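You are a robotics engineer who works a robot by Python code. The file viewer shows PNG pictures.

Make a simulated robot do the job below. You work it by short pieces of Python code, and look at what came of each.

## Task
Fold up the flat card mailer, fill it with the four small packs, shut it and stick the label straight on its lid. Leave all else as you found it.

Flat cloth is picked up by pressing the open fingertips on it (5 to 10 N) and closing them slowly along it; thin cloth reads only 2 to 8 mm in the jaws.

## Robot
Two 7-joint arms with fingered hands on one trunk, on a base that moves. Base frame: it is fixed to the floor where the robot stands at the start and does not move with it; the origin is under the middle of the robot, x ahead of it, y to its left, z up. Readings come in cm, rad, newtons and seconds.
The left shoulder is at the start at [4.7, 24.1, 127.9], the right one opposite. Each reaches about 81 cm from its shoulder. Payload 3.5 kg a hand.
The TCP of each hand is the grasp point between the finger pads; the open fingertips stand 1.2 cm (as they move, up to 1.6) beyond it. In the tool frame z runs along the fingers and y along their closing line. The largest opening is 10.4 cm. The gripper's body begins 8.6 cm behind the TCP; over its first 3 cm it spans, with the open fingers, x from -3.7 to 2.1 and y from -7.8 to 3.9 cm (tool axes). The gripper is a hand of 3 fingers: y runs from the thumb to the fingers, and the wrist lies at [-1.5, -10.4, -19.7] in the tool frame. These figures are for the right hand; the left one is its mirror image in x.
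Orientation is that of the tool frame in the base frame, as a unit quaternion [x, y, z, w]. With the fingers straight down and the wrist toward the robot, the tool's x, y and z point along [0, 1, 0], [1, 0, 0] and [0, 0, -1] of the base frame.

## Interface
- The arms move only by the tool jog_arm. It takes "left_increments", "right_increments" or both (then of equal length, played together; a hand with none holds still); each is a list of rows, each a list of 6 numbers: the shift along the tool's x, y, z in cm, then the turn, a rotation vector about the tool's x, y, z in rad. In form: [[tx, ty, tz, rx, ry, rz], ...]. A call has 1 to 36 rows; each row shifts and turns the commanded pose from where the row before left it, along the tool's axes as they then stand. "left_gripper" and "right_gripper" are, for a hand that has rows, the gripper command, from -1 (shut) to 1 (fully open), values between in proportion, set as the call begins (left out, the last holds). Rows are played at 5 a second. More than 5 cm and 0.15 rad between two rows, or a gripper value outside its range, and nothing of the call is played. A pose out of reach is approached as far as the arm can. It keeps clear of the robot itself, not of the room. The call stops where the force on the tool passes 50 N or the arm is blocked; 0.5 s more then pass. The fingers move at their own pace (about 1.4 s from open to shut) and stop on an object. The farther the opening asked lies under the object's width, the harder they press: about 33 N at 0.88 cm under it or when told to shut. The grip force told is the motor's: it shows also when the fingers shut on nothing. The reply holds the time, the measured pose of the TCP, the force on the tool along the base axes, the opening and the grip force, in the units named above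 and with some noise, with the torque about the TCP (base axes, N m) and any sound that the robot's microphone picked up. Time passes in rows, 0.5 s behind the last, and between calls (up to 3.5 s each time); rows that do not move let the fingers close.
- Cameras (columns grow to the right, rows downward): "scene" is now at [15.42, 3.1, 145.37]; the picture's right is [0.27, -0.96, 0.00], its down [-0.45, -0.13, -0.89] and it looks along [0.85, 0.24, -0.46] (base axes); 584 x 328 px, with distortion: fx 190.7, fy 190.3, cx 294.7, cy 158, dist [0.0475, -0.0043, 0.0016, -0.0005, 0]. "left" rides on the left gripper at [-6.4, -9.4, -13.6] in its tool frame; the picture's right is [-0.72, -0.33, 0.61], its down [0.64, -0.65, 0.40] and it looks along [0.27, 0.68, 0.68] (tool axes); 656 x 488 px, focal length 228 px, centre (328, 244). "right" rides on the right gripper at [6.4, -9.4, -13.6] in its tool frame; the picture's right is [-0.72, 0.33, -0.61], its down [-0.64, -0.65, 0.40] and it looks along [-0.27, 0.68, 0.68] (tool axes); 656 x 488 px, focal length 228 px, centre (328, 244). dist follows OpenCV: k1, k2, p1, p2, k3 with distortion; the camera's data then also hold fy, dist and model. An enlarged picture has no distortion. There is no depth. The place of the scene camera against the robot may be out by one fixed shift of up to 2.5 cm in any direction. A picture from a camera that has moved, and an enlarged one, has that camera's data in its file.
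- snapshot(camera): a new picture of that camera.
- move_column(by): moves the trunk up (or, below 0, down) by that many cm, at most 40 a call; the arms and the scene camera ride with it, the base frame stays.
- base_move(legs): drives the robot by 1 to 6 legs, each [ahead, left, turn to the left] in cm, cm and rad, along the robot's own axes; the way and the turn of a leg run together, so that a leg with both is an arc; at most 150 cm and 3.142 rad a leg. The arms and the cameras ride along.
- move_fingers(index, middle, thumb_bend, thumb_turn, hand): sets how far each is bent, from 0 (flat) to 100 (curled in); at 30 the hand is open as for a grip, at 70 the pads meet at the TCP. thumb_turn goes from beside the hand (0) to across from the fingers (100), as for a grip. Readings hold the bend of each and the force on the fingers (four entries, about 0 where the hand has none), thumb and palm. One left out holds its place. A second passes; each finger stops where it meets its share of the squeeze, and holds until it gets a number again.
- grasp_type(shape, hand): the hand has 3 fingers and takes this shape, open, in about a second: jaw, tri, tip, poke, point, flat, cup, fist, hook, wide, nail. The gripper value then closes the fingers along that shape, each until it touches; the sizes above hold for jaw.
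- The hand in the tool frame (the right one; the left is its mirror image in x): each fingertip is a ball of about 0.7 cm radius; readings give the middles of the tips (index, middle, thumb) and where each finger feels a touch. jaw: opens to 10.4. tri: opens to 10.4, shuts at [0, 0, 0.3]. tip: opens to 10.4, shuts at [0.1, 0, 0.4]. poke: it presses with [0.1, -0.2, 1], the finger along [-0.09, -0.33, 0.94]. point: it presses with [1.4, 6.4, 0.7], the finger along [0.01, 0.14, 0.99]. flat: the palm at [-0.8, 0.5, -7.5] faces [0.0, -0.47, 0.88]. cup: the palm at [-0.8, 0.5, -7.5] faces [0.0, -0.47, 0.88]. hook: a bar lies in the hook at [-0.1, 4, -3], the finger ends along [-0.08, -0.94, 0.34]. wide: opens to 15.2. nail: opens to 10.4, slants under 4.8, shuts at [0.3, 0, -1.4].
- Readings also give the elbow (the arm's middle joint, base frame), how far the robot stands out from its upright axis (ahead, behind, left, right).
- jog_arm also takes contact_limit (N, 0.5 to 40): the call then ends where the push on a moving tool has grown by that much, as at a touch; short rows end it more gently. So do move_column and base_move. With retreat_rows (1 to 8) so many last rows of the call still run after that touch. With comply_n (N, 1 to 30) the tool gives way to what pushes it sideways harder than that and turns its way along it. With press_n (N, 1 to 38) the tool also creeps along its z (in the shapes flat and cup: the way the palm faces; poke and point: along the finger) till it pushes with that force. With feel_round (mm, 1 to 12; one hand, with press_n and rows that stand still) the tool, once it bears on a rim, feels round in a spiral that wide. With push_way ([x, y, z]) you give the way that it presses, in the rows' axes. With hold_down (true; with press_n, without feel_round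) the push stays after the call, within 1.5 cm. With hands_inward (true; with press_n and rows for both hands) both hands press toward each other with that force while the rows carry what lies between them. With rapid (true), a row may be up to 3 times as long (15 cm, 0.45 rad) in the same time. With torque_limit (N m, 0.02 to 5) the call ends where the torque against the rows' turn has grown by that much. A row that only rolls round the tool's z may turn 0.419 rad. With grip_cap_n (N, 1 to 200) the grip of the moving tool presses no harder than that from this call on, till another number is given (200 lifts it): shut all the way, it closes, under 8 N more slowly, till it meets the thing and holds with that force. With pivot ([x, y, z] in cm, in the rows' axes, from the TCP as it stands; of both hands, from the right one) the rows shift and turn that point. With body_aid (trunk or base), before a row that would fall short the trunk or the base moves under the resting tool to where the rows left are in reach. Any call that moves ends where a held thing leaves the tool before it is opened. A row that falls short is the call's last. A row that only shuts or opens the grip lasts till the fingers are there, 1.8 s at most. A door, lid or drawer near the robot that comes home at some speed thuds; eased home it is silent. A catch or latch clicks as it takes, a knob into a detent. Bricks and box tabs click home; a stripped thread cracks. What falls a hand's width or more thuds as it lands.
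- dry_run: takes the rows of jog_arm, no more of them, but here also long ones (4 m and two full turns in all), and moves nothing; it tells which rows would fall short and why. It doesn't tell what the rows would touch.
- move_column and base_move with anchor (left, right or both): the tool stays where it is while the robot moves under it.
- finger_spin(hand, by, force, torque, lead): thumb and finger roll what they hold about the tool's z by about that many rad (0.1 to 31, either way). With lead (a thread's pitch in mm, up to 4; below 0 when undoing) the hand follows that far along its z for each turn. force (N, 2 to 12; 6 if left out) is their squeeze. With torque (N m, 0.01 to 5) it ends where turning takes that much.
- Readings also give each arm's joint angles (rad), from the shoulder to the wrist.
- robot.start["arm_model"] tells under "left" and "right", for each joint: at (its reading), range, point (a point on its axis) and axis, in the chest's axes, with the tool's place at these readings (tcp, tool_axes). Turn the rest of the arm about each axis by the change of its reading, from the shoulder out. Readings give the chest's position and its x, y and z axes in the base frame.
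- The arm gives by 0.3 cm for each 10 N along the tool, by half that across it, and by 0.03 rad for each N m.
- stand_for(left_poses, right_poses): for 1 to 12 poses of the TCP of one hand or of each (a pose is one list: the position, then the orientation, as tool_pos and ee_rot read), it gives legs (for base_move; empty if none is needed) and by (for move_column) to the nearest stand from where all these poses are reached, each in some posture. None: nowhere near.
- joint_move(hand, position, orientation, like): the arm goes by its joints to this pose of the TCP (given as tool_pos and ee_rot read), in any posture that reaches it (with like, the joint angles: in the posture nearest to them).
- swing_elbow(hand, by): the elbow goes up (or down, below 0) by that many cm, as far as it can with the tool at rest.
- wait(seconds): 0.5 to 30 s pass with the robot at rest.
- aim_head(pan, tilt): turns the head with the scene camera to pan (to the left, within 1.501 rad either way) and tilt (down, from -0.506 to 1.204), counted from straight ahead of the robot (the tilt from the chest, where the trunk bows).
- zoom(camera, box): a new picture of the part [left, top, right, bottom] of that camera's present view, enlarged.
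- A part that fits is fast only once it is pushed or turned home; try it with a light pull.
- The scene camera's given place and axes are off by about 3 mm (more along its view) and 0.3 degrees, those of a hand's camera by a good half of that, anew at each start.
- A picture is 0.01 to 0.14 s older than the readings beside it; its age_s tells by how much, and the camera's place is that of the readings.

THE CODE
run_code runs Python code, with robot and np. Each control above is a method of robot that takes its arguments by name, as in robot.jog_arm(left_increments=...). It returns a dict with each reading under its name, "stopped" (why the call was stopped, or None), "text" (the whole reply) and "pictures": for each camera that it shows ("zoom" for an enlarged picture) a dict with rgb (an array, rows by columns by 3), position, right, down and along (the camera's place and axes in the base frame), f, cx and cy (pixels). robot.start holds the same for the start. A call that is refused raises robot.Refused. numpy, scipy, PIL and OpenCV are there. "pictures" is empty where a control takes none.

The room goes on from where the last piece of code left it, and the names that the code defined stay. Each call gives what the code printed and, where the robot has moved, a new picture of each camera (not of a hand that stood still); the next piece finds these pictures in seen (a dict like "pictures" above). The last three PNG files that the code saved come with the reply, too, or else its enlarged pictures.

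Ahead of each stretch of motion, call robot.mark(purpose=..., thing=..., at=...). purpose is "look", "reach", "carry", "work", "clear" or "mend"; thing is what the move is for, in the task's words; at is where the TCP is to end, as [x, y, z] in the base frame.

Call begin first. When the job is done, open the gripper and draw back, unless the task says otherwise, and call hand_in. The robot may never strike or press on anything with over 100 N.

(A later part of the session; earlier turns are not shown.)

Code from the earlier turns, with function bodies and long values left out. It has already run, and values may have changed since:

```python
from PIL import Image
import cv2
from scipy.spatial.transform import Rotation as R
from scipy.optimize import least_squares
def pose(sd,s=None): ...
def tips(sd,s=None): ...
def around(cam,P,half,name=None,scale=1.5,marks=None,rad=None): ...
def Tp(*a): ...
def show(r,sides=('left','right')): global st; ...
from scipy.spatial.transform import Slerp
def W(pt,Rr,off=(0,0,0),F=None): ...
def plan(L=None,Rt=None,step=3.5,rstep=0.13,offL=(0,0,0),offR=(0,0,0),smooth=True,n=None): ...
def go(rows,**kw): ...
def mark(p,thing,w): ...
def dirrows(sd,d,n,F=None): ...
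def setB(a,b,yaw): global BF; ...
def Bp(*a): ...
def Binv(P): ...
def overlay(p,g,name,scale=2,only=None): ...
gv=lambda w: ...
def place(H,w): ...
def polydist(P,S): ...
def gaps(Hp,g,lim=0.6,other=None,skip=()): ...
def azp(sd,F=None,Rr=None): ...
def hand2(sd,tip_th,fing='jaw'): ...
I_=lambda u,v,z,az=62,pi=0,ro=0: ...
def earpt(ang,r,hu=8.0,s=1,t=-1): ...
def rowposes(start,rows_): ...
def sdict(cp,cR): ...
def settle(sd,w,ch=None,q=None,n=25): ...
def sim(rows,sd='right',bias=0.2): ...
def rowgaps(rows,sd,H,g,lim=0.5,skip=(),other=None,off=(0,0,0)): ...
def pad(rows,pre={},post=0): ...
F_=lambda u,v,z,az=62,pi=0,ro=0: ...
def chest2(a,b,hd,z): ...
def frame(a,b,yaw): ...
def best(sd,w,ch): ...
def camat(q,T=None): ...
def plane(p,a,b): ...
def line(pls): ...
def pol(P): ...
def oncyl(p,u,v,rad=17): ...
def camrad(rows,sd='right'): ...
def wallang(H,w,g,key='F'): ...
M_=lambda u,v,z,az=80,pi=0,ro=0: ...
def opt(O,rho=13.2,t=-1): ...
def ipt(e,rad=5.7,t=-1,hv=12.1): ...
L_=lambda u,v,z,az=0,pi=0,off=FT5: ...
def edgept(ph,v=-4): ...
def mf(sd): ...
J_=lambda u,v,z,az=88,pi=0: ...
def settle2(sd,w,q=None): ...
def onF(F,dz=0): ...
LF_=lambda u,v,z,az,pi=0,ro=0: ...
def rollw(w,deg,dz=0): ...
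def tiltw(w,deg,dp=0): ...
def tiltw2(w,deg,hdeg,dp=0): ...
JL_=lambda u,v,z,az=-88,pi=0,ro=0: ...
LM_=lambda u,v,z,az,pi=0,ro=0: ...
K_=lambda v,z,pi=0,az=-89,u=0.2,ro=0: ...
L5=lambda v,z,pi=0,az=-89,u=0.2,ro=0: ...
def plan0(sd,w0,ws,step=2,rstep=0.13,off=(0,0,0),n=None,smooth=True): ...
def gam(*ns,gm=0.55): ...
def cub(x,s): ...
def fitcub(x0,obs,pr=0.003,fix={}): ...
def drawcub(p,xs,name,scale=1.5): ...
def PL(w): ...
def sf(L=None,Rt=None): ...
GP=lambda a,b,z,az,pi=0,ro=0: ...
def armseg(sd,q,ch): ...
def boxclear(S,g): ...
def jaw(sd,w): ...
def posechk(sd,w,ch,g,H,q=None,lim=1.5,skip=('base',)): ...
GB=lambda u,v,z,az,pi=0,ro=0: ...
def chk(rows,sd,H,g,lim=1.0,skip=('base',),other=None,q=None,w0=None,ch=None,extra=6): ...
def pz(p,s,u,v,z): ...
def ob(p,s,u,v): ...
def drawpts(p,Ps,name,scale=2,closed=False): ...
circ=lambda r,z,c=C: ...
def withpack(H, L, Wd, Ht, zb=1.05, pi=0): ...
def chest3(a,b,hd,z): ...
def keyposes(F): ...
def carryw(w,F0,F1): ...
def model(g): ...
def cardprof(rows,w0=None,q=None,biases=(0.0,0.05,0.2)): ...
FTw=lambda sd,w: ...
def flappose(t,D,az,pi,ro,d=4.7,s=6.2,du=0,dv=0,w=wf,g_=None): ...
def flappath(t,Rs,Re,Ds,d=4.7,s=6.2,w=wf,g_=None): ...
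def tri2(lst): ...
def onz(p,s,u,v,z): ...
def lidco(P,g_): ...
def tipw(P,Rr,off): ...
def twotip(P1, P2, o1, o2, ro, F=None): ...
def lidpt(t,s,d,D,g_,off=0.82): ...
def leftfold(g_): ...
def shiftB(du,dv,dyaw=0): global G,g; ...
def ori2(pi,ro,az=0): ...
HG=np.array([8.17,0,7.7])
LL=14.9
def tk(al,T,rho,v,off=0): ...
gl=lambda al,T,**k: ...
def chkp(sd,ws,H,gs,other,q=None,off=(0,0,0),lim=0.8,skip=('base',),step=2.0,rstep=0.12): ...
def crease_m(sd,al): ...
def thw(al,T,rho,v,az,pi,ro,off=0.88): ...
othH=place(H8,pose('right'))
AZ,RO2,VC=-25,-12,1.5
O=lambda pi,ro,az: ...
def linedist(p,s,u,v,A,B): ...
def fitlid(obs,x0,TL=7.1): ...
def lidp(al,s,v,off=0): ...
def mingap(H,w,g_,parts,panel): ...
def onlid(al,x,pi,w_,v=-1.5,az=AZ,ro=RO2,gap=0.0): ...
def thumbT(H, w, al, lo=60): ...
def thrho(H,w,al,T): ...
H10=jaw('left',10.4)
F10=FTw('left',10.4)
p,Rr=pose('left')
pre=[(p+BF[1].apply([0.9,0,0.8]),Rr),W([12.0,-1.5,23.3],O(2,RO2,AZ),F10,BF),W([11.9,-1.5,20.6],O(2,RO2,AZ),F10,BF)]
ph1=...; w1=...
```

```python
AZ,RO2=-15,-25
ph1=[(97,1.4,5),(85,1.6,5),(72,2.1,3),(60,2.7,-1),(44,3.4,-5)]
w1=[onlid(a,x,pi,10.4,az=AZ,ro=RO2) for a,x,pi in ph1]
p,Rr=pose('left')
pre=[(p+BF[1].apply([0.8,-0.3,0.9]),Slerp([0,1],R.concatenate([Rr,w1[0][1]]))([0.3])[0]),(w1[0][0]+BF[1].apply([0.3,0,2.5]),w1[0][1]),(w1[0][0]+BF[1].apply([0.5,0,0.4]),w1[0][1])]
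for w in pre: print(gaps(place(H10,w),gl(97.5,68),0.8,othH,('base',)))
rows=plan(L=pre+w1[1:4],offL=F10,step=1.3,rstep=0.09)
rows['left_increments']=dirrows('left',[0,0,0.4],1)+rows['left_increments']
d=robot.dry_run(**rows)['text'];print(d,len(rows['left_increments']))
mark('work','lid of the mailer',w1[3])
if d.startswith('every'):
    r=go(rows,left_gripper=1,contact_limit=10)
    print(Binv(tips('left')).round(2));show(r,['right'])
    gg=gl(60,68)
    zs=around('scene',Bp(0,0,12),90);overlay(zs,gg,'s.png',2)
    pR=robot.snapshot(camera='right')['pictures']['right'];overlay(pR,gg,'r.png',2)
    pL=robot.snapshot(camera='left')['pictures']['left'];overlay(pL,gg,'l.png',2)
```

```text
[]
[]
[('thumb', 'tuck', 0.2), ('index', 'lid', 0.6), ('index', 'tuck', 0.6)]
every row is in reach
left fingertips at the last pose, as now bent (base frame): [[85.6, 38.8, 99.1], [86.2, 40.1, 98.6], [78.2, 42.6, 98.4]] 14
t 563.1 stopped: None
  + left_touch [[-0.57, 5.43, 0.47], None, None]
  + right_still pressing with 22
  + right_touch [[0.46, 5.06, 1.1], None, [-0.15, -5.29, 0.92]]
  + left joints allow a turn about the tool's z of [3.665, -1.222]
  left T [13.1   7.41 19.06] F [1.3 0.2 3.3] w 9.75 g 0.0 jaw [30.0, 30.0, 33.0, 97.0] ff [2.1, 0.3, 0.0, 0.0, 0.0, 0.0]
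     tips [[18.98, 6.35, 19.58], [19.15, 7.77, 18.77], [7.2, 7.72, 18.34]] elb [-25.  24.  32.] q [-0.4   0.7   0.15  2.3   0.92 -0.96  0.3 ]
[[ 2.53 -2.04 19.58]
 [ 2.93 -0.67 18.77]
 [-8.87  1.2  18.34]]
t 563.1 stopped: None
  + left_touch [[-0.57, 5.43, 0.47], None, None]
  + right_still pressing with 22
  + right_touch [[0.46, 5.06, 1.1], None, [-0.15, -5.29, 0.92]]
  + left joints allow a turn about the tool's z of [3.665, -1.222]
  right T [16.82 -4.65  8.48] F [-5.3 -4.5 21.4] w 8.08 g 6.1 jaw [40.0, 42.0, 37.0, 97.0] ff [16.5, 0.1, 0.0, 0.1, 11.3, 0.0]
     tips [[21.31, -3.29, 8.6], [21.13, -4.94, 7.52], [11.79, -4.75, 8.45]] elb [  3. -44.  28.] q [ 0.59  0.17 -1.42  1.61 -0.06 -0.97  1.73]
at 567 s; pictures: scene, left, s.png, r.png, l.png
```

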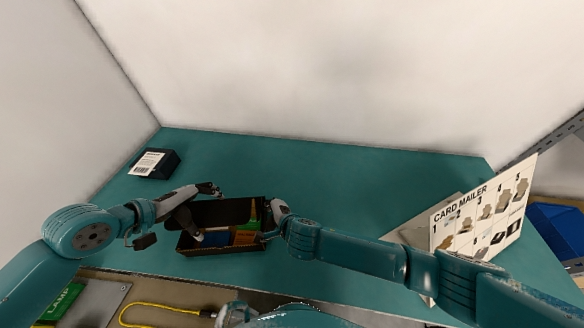

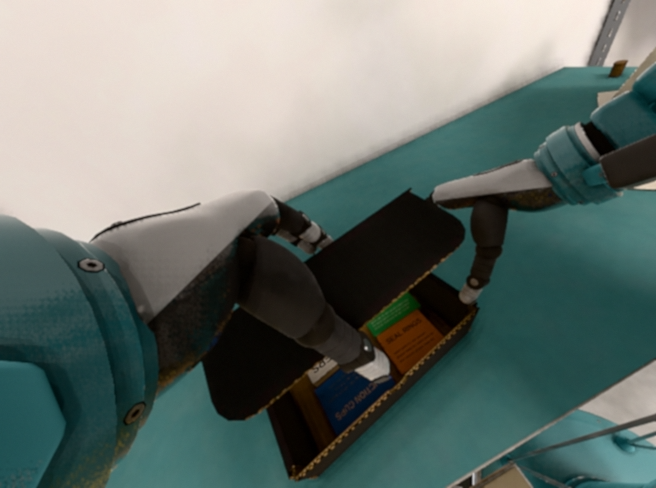

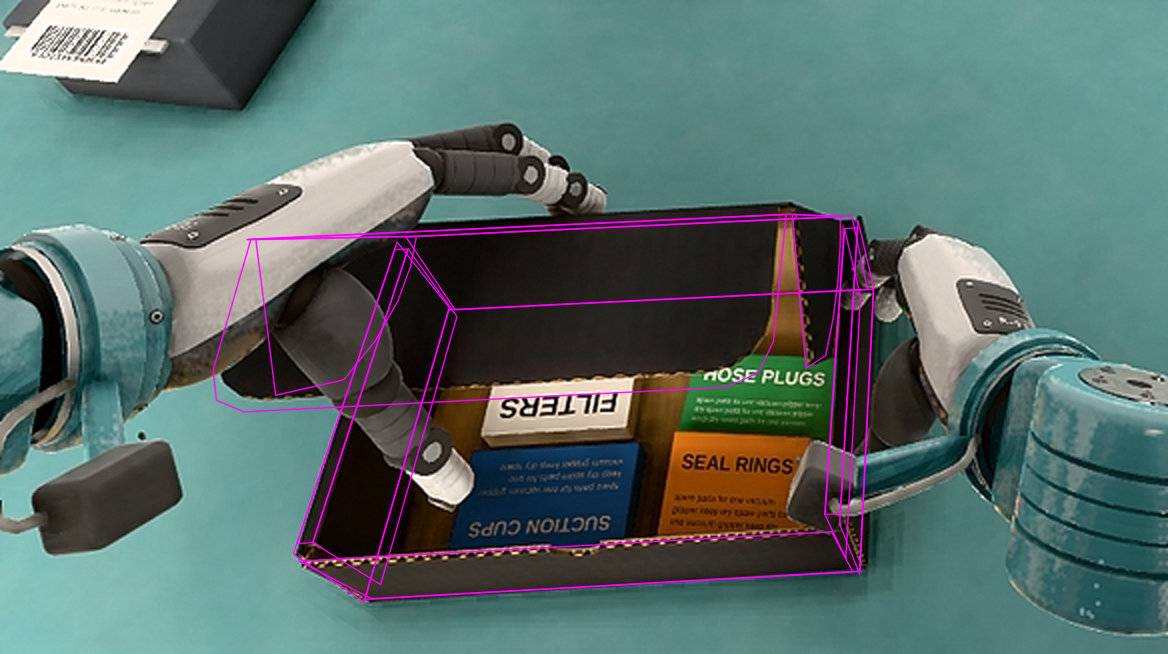

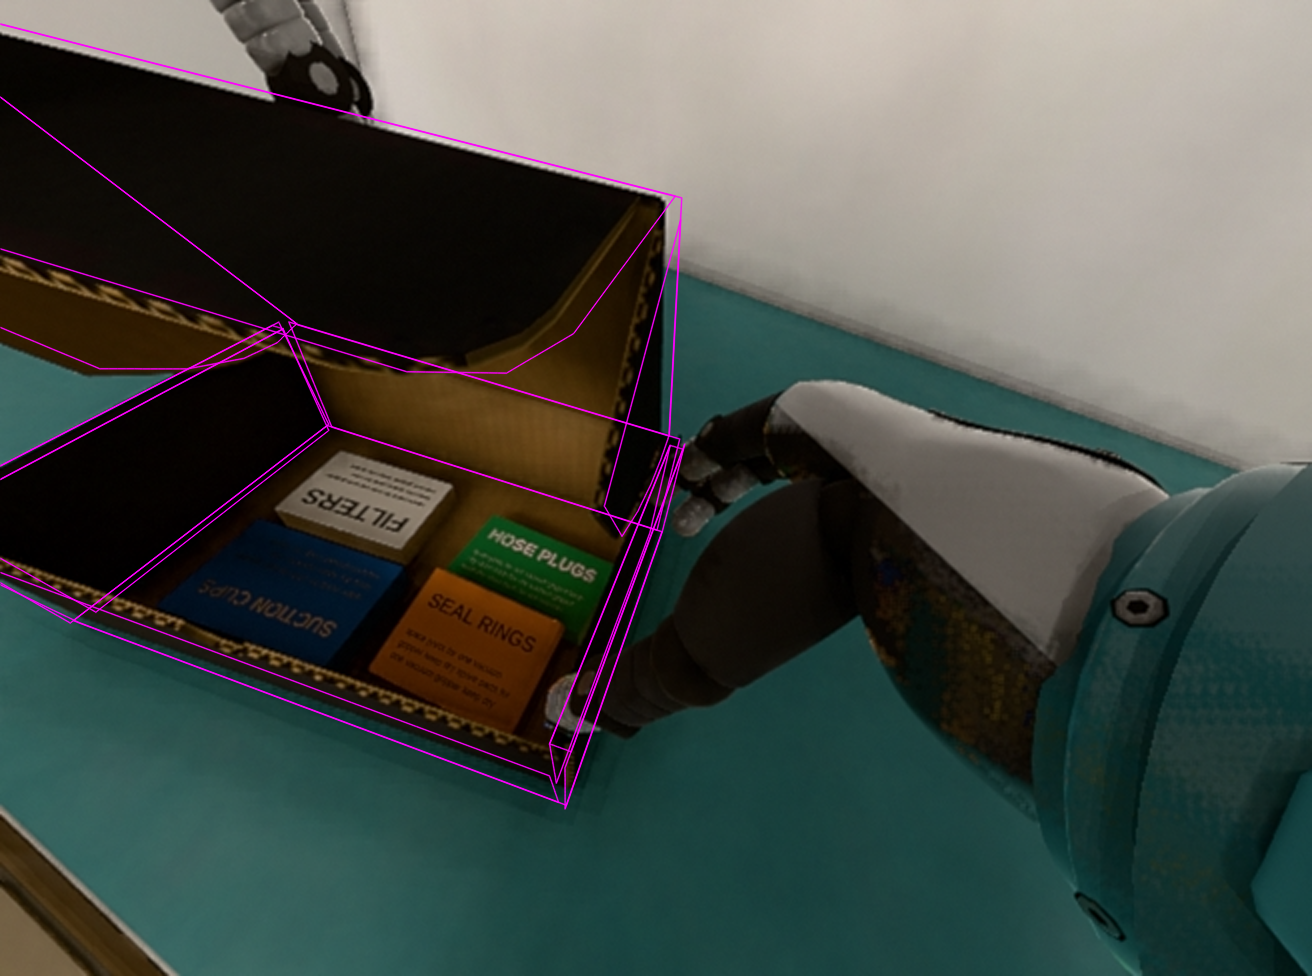

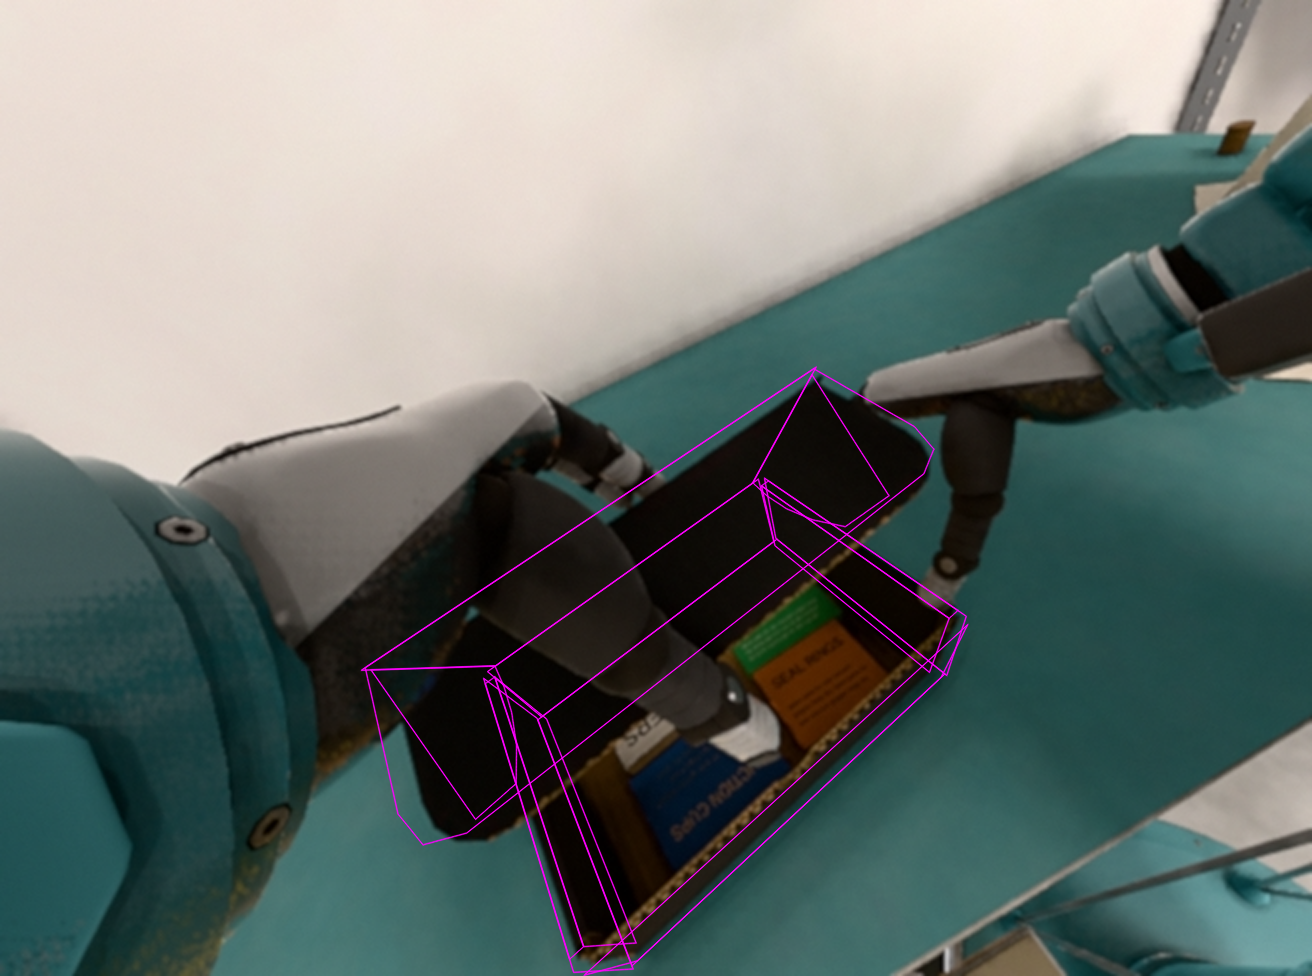

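```python
obsl=[(zs,2,'crease_out',700,209),(zs,2,'tip',560,383),(zs,2,'tip',700,371),(pR,2,'crease_out',200,84),(pR,2,'crease_out',600,184),(pR,2,'tip',100,293),(pR,2,'tip',300,345),(pL,2,'crease_out',720,444),(pL,2,'tip',850,545),(pL,2,'tip',560,797)]
fitlid(obsl,[60,68])
def fitlid2(obs,x0):
    def pt(x,rho,v):
        a=np.radians(x[0]);b=np.radians(x[0]-x[1])
        return HG+[0,v,0]+x[2]*np.array([-np.cos(a),0,np.sin(a)])+rho*np.array([-np.cos(b),0,np.sin(b)])
    f=lambda x:[linedist(p,s,u,v,Bp(pt(x,x[3] if k=='tip' else 0,-5)),Bp(pt(x,x[3] if k=='tip' else 0,5))) for p,s,k,u,v in obs]
    s=least_squares(f,list(x0)+[14.9,7.1]);x=s.x;print(x.round(1),s.fun.round(2),'crease',pt(x,0,0).round(2),'tip',pt(x,x[3],0).round(2));return x
fitlid2(obsl,[60,68])
z1=around('right',Bp(3,11,9),70,'r.png',1.6)
z2=around('scene',Bp(3,-11,11),30,'s.png',1.8)
z3=around('right',Bp(3,-11,10),70,'l.png',1.6)
```

```text
alpha,T [59.4 66.8] [-0.46 -0.56 -0.74  0.19  0.14  0.12  0.01  0.44  0.26  0.7 ]
[60.2 68.5 14.5  7.2] [-0.3  -0.45 -0.64 -0.06 -0.11  0.04 -0.09  0.45  0.34  0.8 ] crease [ 0.99  0.   20.25] tip [-6.15  0.   19.22]
at 573 s; pictures: r.png, s.png, l.png
```

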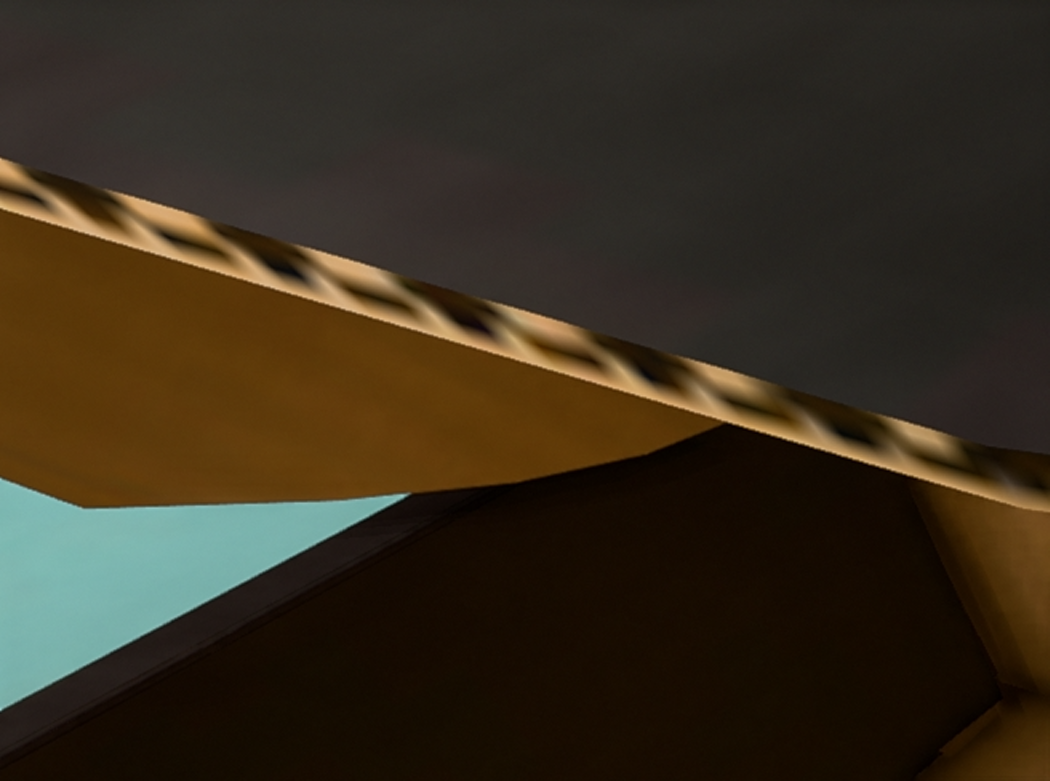

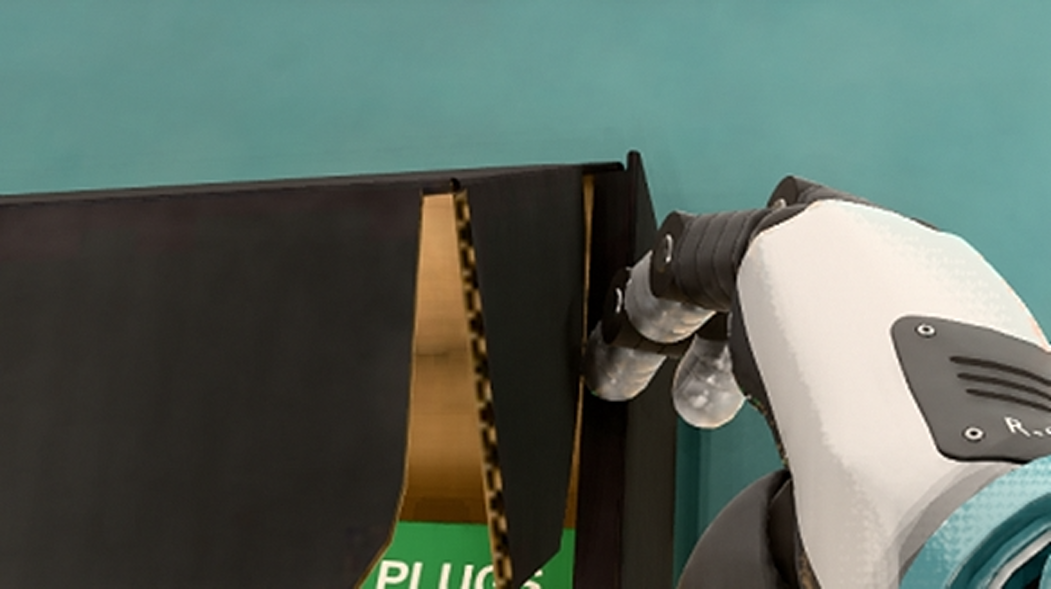

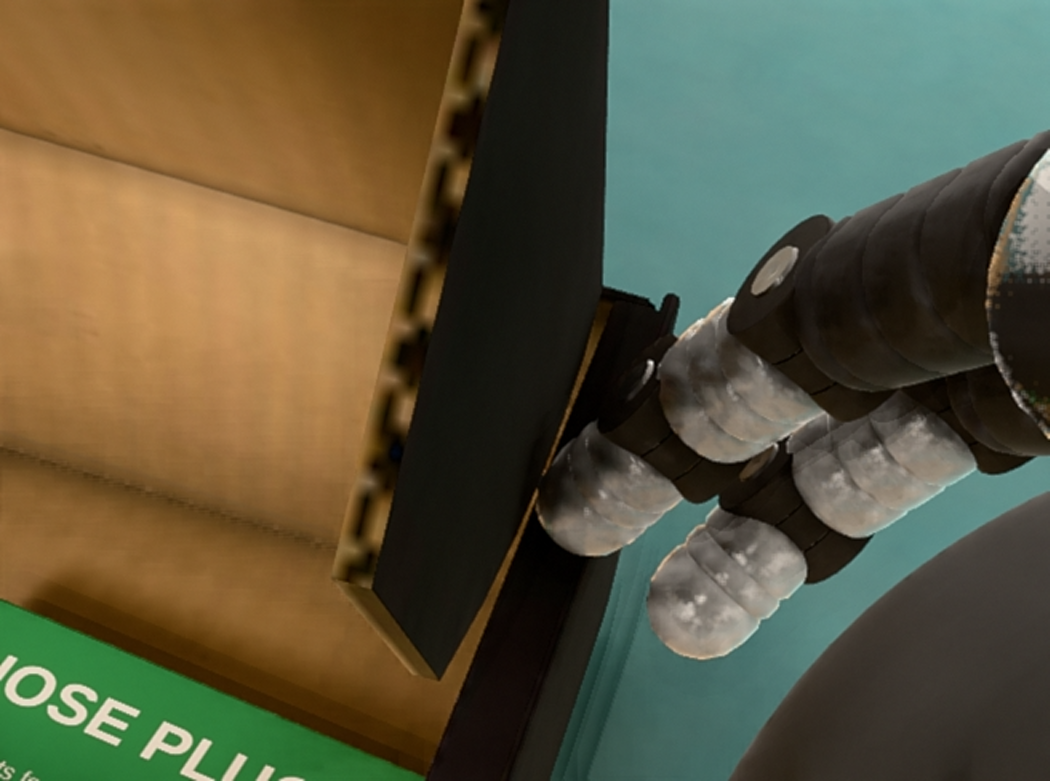

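```python
rows=plan(L=[w1[4]],offL=F10,step=1.0,rstep=0.09)
mark('work','lid of the mailer',w1[4])
r=go(rows,contact_limit=8)
ok=r['stopped'] is None
if ok:
    wa=onlid(42,3.7,1,7.0,az=AZ,ro=RO2);wb=onlid(40,4.1,12,5.4,az=AZ,ro=RO2)
    rows=plan(L=[wa,wb],n=5)
    mark('work','tuck flap of the mailer lid',wb)
    r=go(rows,left_gripper=gv(5.4))
print(Binv(tips('left')).round(2));show(r,['right'])
gg=gl(40,104)
zs=around('scene',Bp(-2,0,10),90);overlay(zs,gg,'s.png',2)
pR=robot.snapshot(camera='right')['pictures']['right'];overlay(pR,gg,'r.png',2)
pL=robot.snapshot(camera='left')['pictures']['left'];overlay(pL,gg,'l.png',2)
```

```text
t 574.9 stopped: None
  + left_touch [[-0.57, 4.5, 0.87], None, None]
  + right_still pressing with 22
  + right_touch [[0.54, 4.97, 1.03], None, [0.02, -5.09, 0.84]]
  + left joints allow a turn about the tool's z of [3.665, -1.222]
  left T [11.08  7.01 16.6 ] F [0.3 0.1 1.9] w 9.64 g 0.1 jaw [37.0, 30.0, 33.0, 97.0] ff [1.8, 0.1, 0.0, 0.1, 0.0, 0.0]
     tips [[15.92, 5.9, 16.53], [17.09, 7.37, 15.88], [5.14, 7.31, 16.29]] elb [-26.  24.  32.] q [-0.45  0.69  0.13  2.28  0.92 -0.96  0.3 ]
t 576.6 stopped: stopped in row 5 (left hand): the held thing left the tool; the commanded pose is now the measured one
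  + left_touch [[-0.61, 4.28, 0.79], [1.12, 4.28, 0.67], [0.29, -3.65, 0.83]]
  + right_still pressing with 22
  + right_touch [[0.54, 4.93, 1.11], None, [-0.18, -5.23, 0.93]]
  + left joints allow a turn about the tool's z of [3.665, -1.222]
  + stopped in row 5 (left hand) the held thing left the tool; the commanded pose is now the measured one
  left T [12.81  6.85 15.53] F [ 1.1 -0.2  1.5] w 7.79 g 4.8 jaw [38.0, 39.0, 43.0, 99.0] ff [1.2, 1.3, 0.1, 0.0, 1.1, 0.1]
     tips [[17.55, 5.68, 16.18], [17.75, 7.31, 15.57], [8.89, 6.96, 14.51]] elb [-27.  22.  31.] q [-0.47  0.62  0.1   2.23  0.87 -0.78  0.15]
[[ 1.01 -2.47 16.18]
 [ 1.47 -0.89 15.57]
 [-7.33  0.18 14.51]]
t 576.6 stopped: stopped in row 5 (left hand): the held thing left the tool; the commanded pose is now the measured one
  + left_touch [[-0.61, 4.28, 0.79], [1.12, 4.28, 0.67], [0.29, -3.65, 0.83]]
  + right_still pressing with 22
  + right_touch [[0.54, 4.93, 1.11], None, [-0.18, -5.23, 0.93]]
  + left joints allow a turn about the tool's z of [3.665, -1.222]
  + stopped in row 5 (left hand) the held thing left the tool; the commanded pose is now the measured one
  right T [16.69 -4.63  8.46] F [-4.1 -4.1 21.8] w 8.18 g 7.1 jaw [40.0, 41.0, 37.0, 97.0] ff [16.1, 0.0, 0.0, 0.1, 10.7, 0.0]
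     tips [[21.15, -3.28, 8.56], [21.18, -4.96, 7.5], [11.65, -4.66, 8.4]] elb [  2. -44.  28.] q [ 0.58  0.17 -1.42  1.61 -0.07 -0.97  1.73]
at 577 s; pictures: scene, left, s.png, r.png, l.png
```

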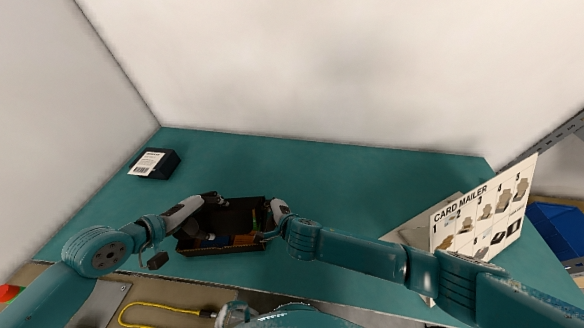

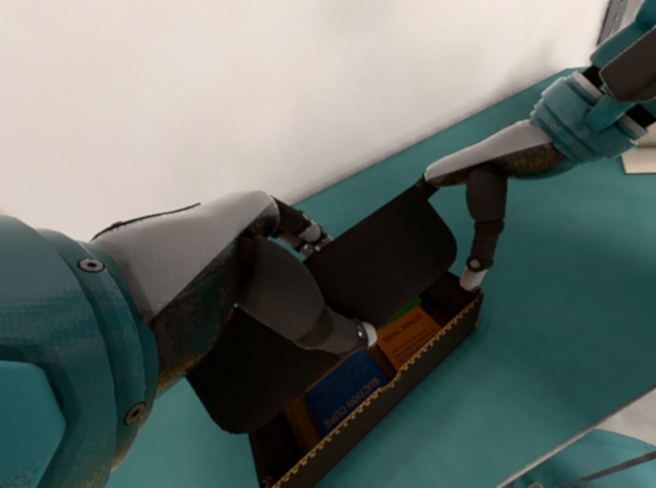

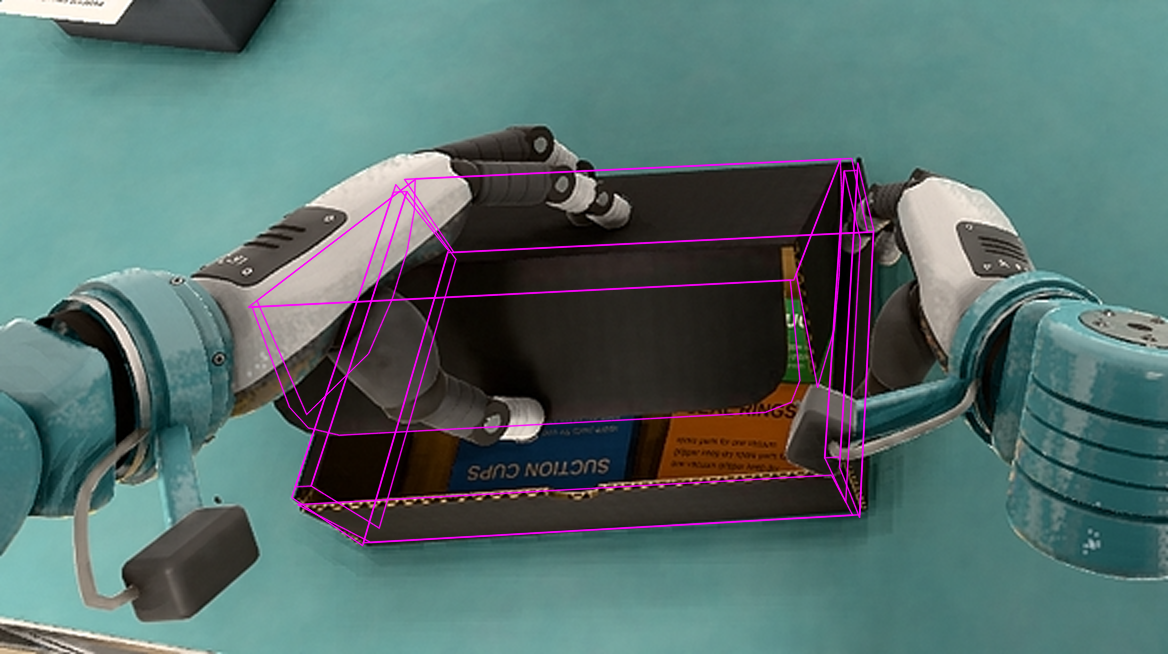

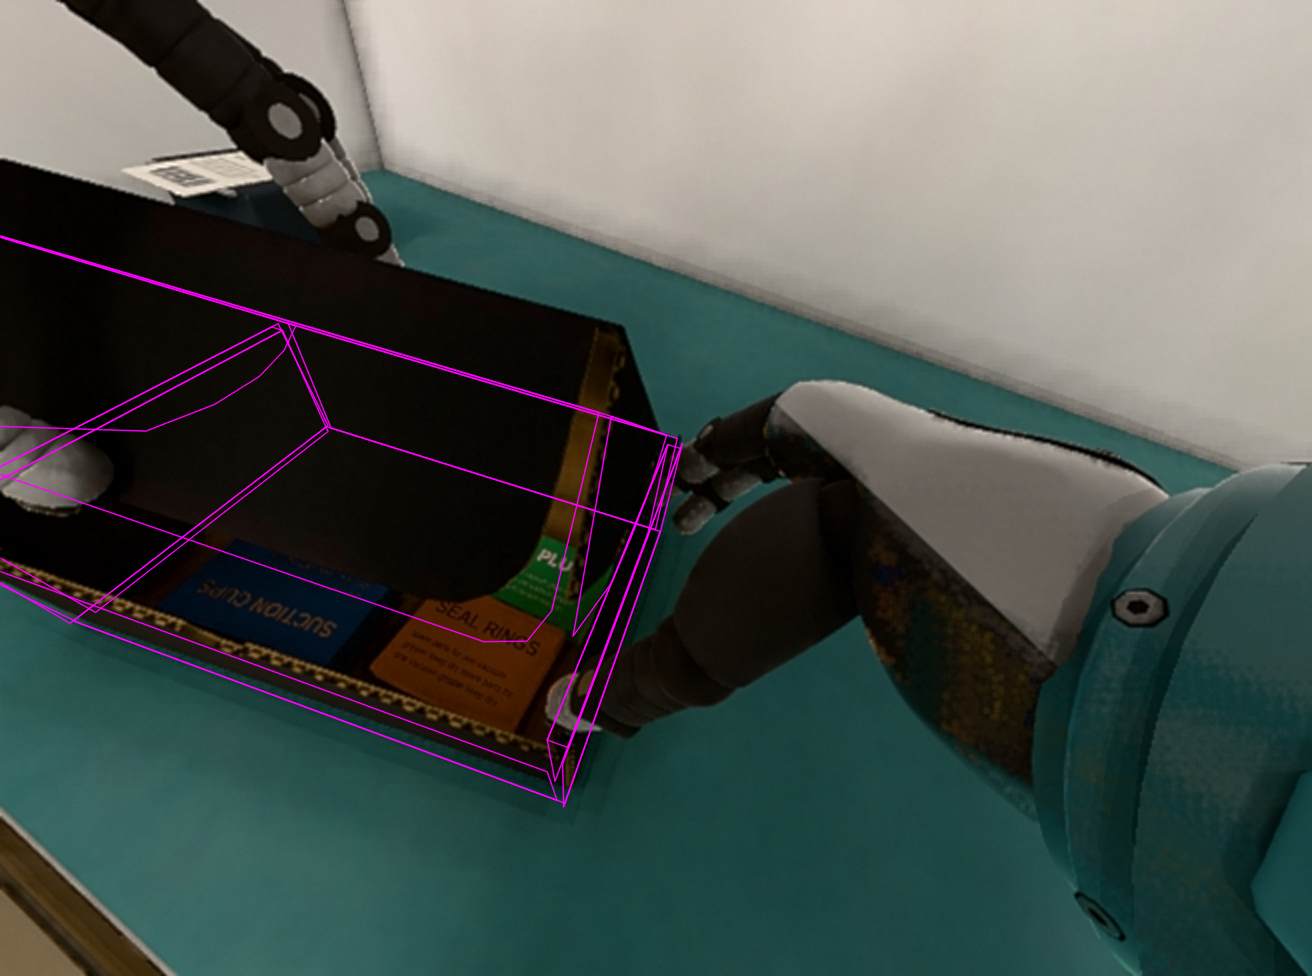

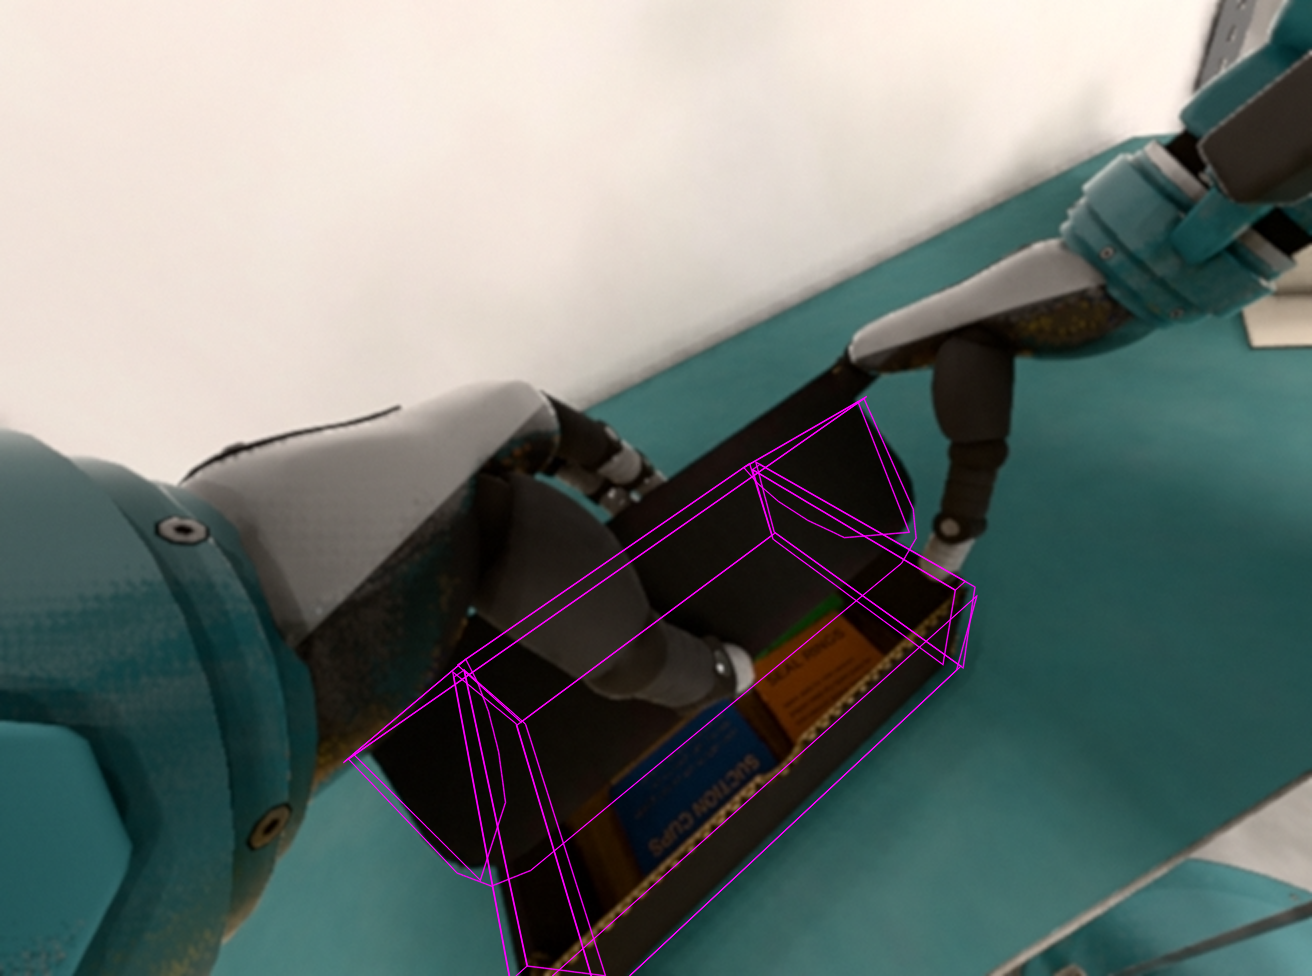

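```python
sn=robot.snapshot(camera='right');print(sn['text'][:1500]);pR=sn['pictures']['right']
pL=robot.snapshot(camera='left')['pictures']['left']
zs=around('scene',Bp(-2,0,10),90)
save2=lambda p,n,s=2:Image.fromarray(cv2.resize((255*(np.asarray(p['rgb'])/255.)**0.6).astype('uint8'),None,fx=s,fy=s,interpolation=cv2.INTER_CUBIC)).save(n)
save2(pR,'r.png');save2(pL,'l.png');save2(zs,'s.png')
```

```text
taken
at 577 s; pictures: r.png, l.png, s.png
```

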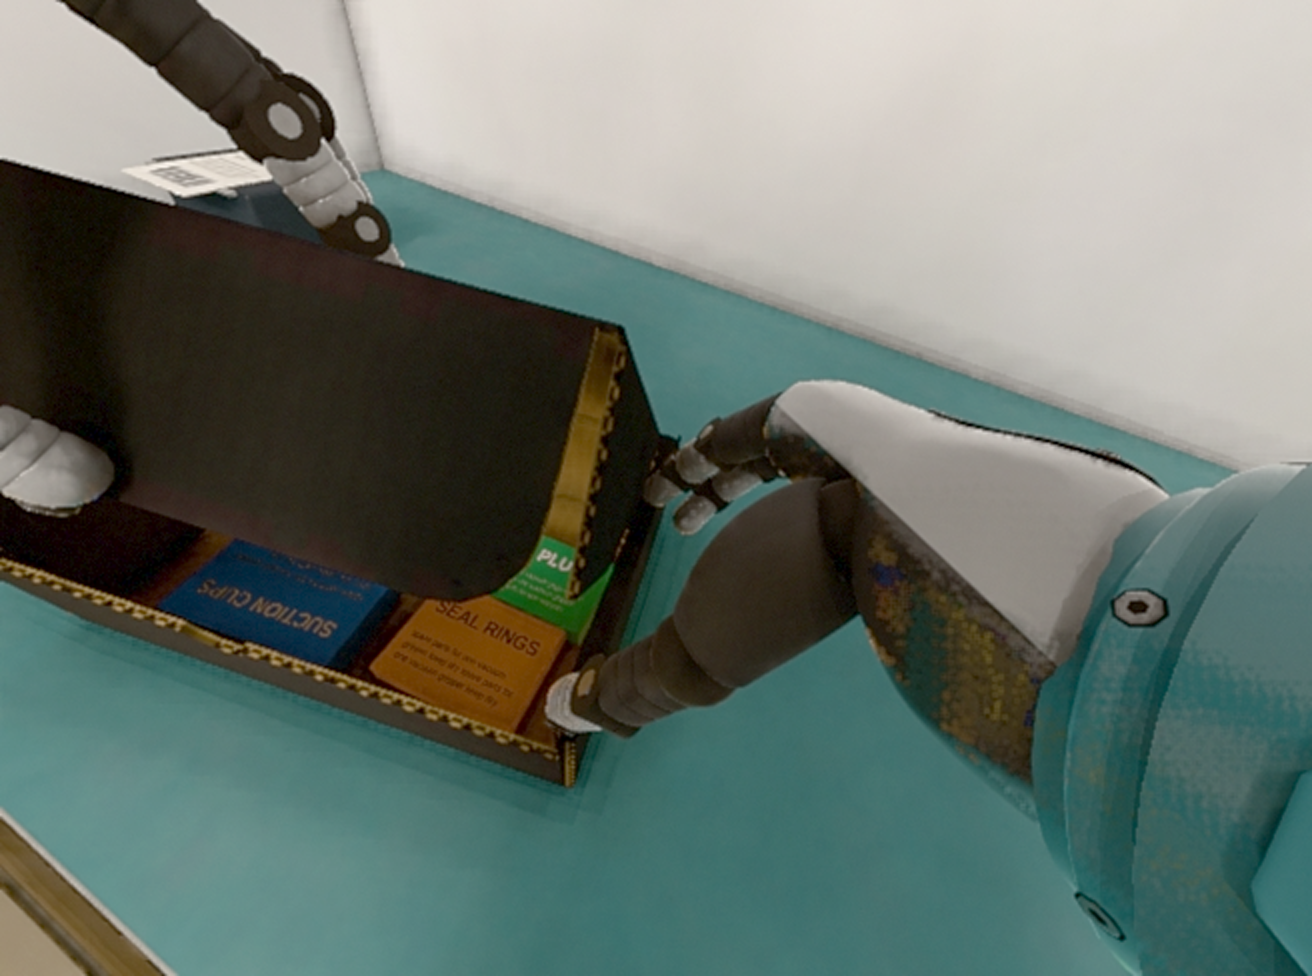

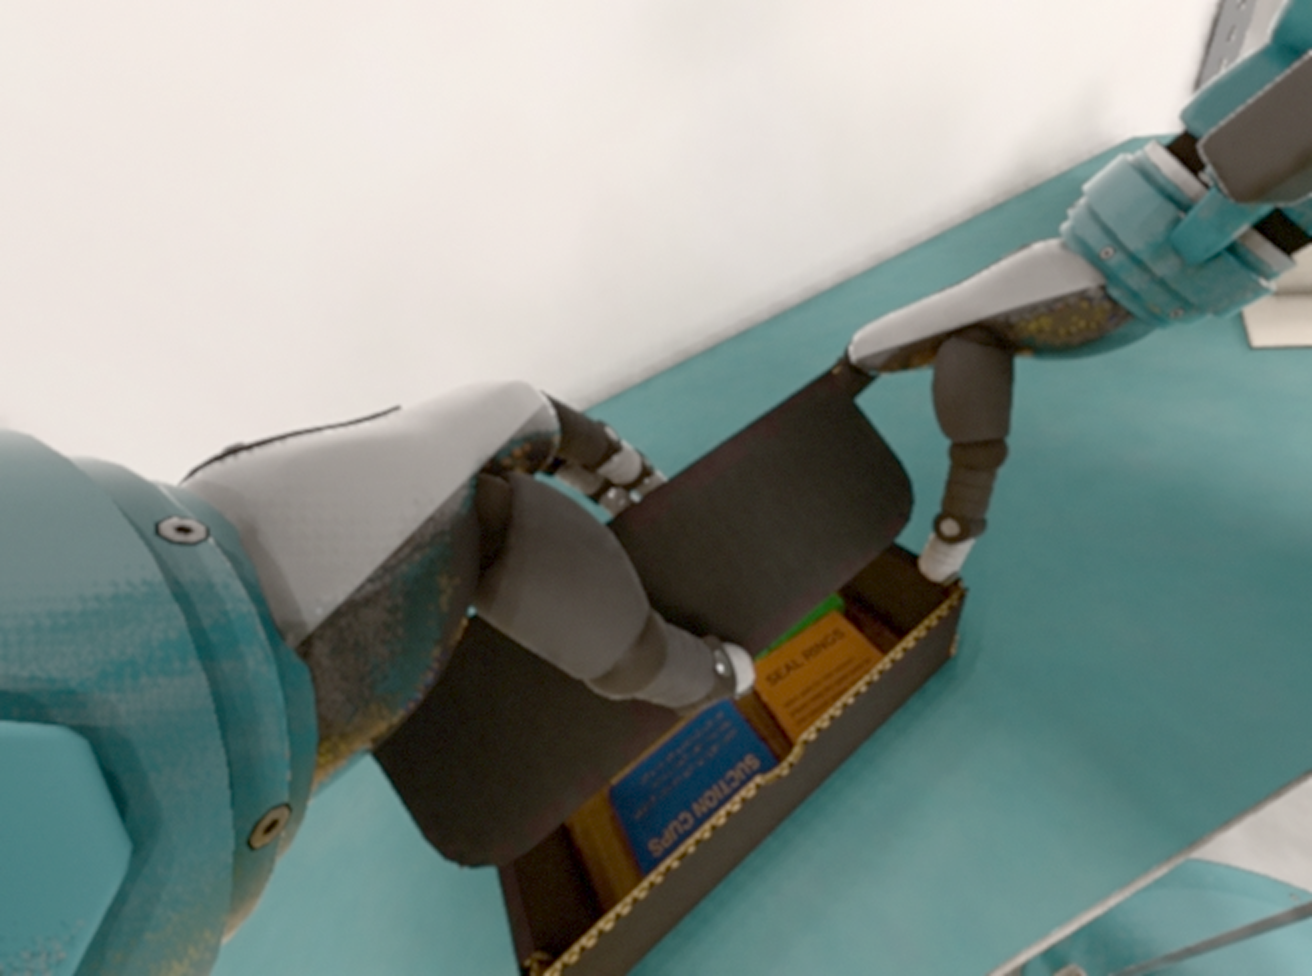

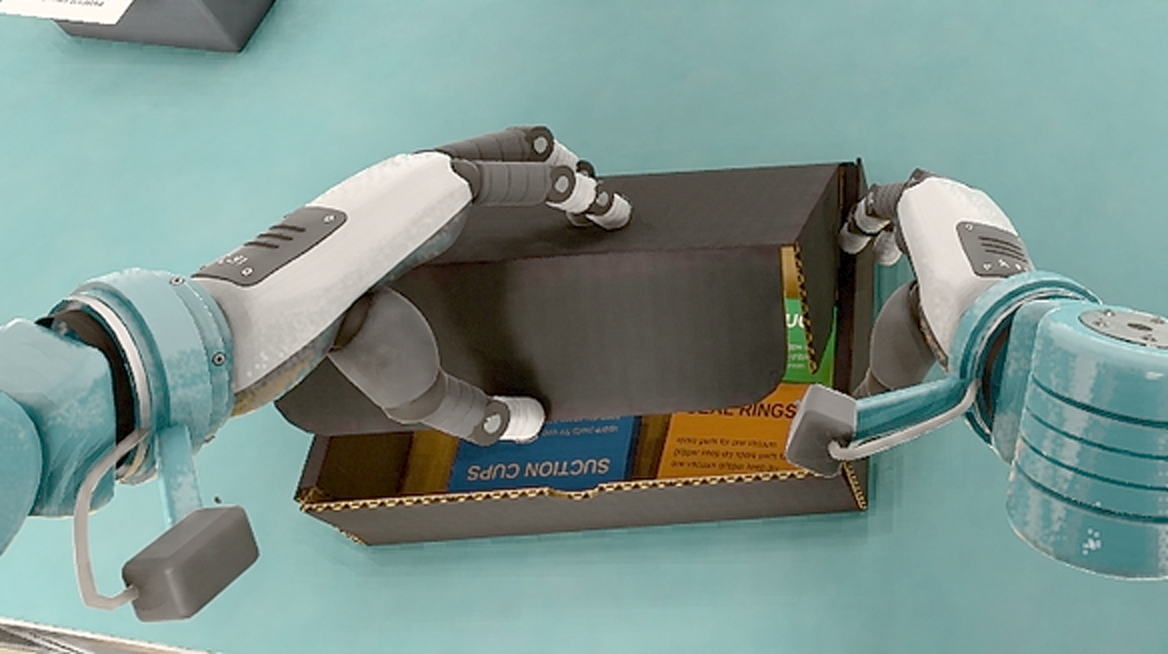

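```python
obsl=[(zs,2,'crease_out',700,249),(zs,2,'tip',600,420),(zs,2,'tip',400,432),(pR,2,'crease_out',100,187),(pR,2,'crease_out',500,294),(pR,2,'tip',200,529),(pR,2,'tip',400,592),(pL,2,'crease_out',750,427),(pL,2,'tip',840,588),(pL,2,'tip',600,793)]
fitlid2(obsl,[45,88]);x=fitlid(obsl,[45,88])
p,Rr=pose('left');print(azp('left'))
Tt=Binv(tips('left'))
for a in (43,44,45,46): print(a,[round(float((t-HG)@[np.sin(np.radians(a)),0,np.cos(np.radians(a))]),2) for t in Tt[:2]])
def solvepose(al,T,rho,w_,v=0.5):
    H=jaw('left',w_);th=H['thumb'][-1,:3];mk=lambda pi:W(tk(al,T,rho,v,0.85),O(pi,RO2,AZ),th,BF)
    lo,hi=-25,45
    for _ in range(14):
        mid=(lo+hi)/2;Hp=place(H,mk(mid));S=Binv(np.array([Tp(x) for x in np.vstack([Hp['index'],Hp['middle']])[:,:3]]));rad=np.r_[Hp['index'][:,3],Hp['middle'][:,3]]
        gap=((S-HG)@[np.sin(np.radians(al)),0,np.cos(np.radians(al))]-rad-0.1).min()
        if gap>0: hi=mid
        else: lo=mid
    w=mk(mid);Ft=Binv(w[0]+w[1].apply(FTw('left',w_)))
    print((al,T,rho,w_),'pitch %.0f'%mid,'TCP',Binv(w[0]).round(1),'s %.1f'%((Ft-HG)@[-np.cos(np.radians(al)),0,np.sin(np.radians(al))]),'thumbgap %.1f'%mingap(H,w,gl(al,T),('thumb',),'tuck'),gaps(place(H,w),gl(al,T),0.6,othH,('base','lid','tuck')))
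    return w
w2=[solvepose(*a) for a in ((41,97,5.5,7.0),(37,105,4.9,7.0),(32,105,4.6,7.0),(26,104,4.3,7.0),(19,102,3.9,7.0))]
rows=plan(L=w2,step=0.8,rstep=0.08);print(robot.dry_run(**rows)['text'],len(rows['left_increments']))
```

```text
[46.2 88.9 15.4  6.7] [-0.03  0.14  0.19  0.01 -0.08 -0.15 -0.25  0.1  -0.08  0.14] crease [-2.48  0.   18.82] tip [-7.43  0.   14.25]
alpha,T [46.5 91.4] [ 0.14  0.18  0.23 -0.05 -0.14 -0.12 -0.23  0.1  -0.16  0.07]
(np.float64(-18.2), np.float64(11.0), np.float64(-23.0))
43 [1.32, 1.18]
44 [1.12, 1.01]
45 [0.93, 0.83]
46 [0.74, 0.65]
(41, 97, 5.5, 7.0) pitch 6 TCP [-2.8 -0.4 14.5] s 9.9 thumbgap 0.0 []
(37, 105, 4.9, 7.0) pitch 4 TCP [-2.3 -0.4 13.4] s 8.7 thumbgap 0.0 []
(32, 105, 4.6, 7.0) pitch 6 TCP [-2.6 -0.4 12.6] s 8.5 thumbgap 0.0 []
(26, 104, 4.3, 7.0) pitch 10 TCP [-3.  -0.4 11.6] s 8.4 thumbgap 0.0 []
(19, 102, 3.9, 7.0) pitch 13 TCP [-3.4 -0.4 10.4] s 8.3 thumbgap 0.0 []
every row is in reach
left fingertips at the last pose, as now bent (base frame): [[85.6, 38.0, 91.7], [86.5, 39.4, 91.2], [78.3, 41.9, 88.7]] 8
at 577 s; pictures: scene
```

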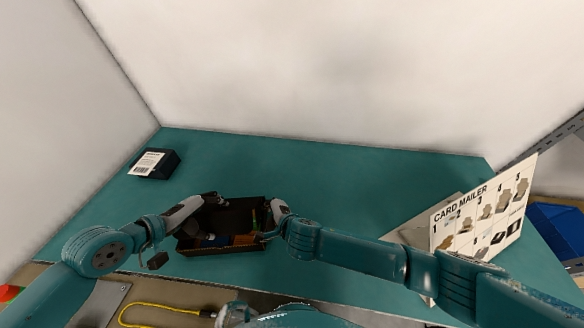

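```python
rows=plan(L=w2[:3],step=0.7,rstep=0.07)
mark('work','tuck flap of the mailer lid',w2[2])
r=go(rows,left_gripper=gv(7.0),contact_limit=10)
print(Binv(tips('left')).round(2));show(r,['right'])
gg=gl(32,105)
def ov2(p,gg,n):
    q={**p,'rgb':(255*(np.asarray(p['rgb'])/255.)**0.6).astype('uint8')};overlay(q,gg,n,2,only=('lid','tuck','F'))
zs=around('scene',Bp(-2,0,10),90);ov2(zs,gg,'s.png')
pR=robot.snapshot(camera='right')['pictures']['right'];ov2(pR,gg,'r.png')
pL=robot.snapshot(camera='left')['pictures']['left'];ov2(pL,gg,'l.png')
```

```text
t 578.6 stopped: None
  + left_touch [[-0.47, 4.11, 0.83], [1.18, 4.3, 0.77], [0.07, -3.52, 0.47]]
  + right_still pressing with 22
  + right_touch [[0.53, 5.08, 1.1], None, [-0.13, -5.16, 0.97]]
  + left joints allow a turn about the tool's z of [3.665, -0.873]
  left T [13.62  6.99 12.59] F [-1.4 -1.2  4.2] w 7.17 g 5.0 jaw [40.0, 40.0, 45.0, 99.0] ff [1.1, 3.7, 0.0, 0.0, 2.7, 0.1]
     tips [[18.12, 5.87, 13.4], [18.46, 7.43, 12.94], [9.72, 7.08, 11.45]] elb [-27.  22.  30.] q [-0.46  0.6   0.04  2.12  0.89 -0.66  0.05]
[[ 1.61 -2.38 13.4 ]
 [ 2.19 -0.9  12.94]
 [-6.48  0.17 11.45]]
t 578.6 stopped: None
  + left_touch [[-0.47, 4.11, 0.83], [1.18, 4.3, 0.77], [0.07, -3.52, 0.47]]
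  + right_still pressing with 22
  + right_touch [[0.53, 5.08, 1.1], None, [-0.13, -5.16, 0.97]]
  + left joints allow a turn about the tool's z of [3.665, -0.873]
  right T [16.7  -4.66  8.44] F [-3.8 -4.4 22.6] w 8.16 g 4.9 jaw [40.0, 41.0, 37.0, 97.0] ff [15.9, 0.0, 0.0, 0.0, 8.8, 0.0]
     tips [[21.16, -3.3, 8.53], [21.21, -4.94, 7.44], [11.66, -4.69, 8.38]] elb [  2. -44.  28.] q [ 0.59  0.17 -1.42  1.61 -0.06 -0.97  1.73]
at 579 s; pictures: scene, left, s.png, r.png, l.png
```

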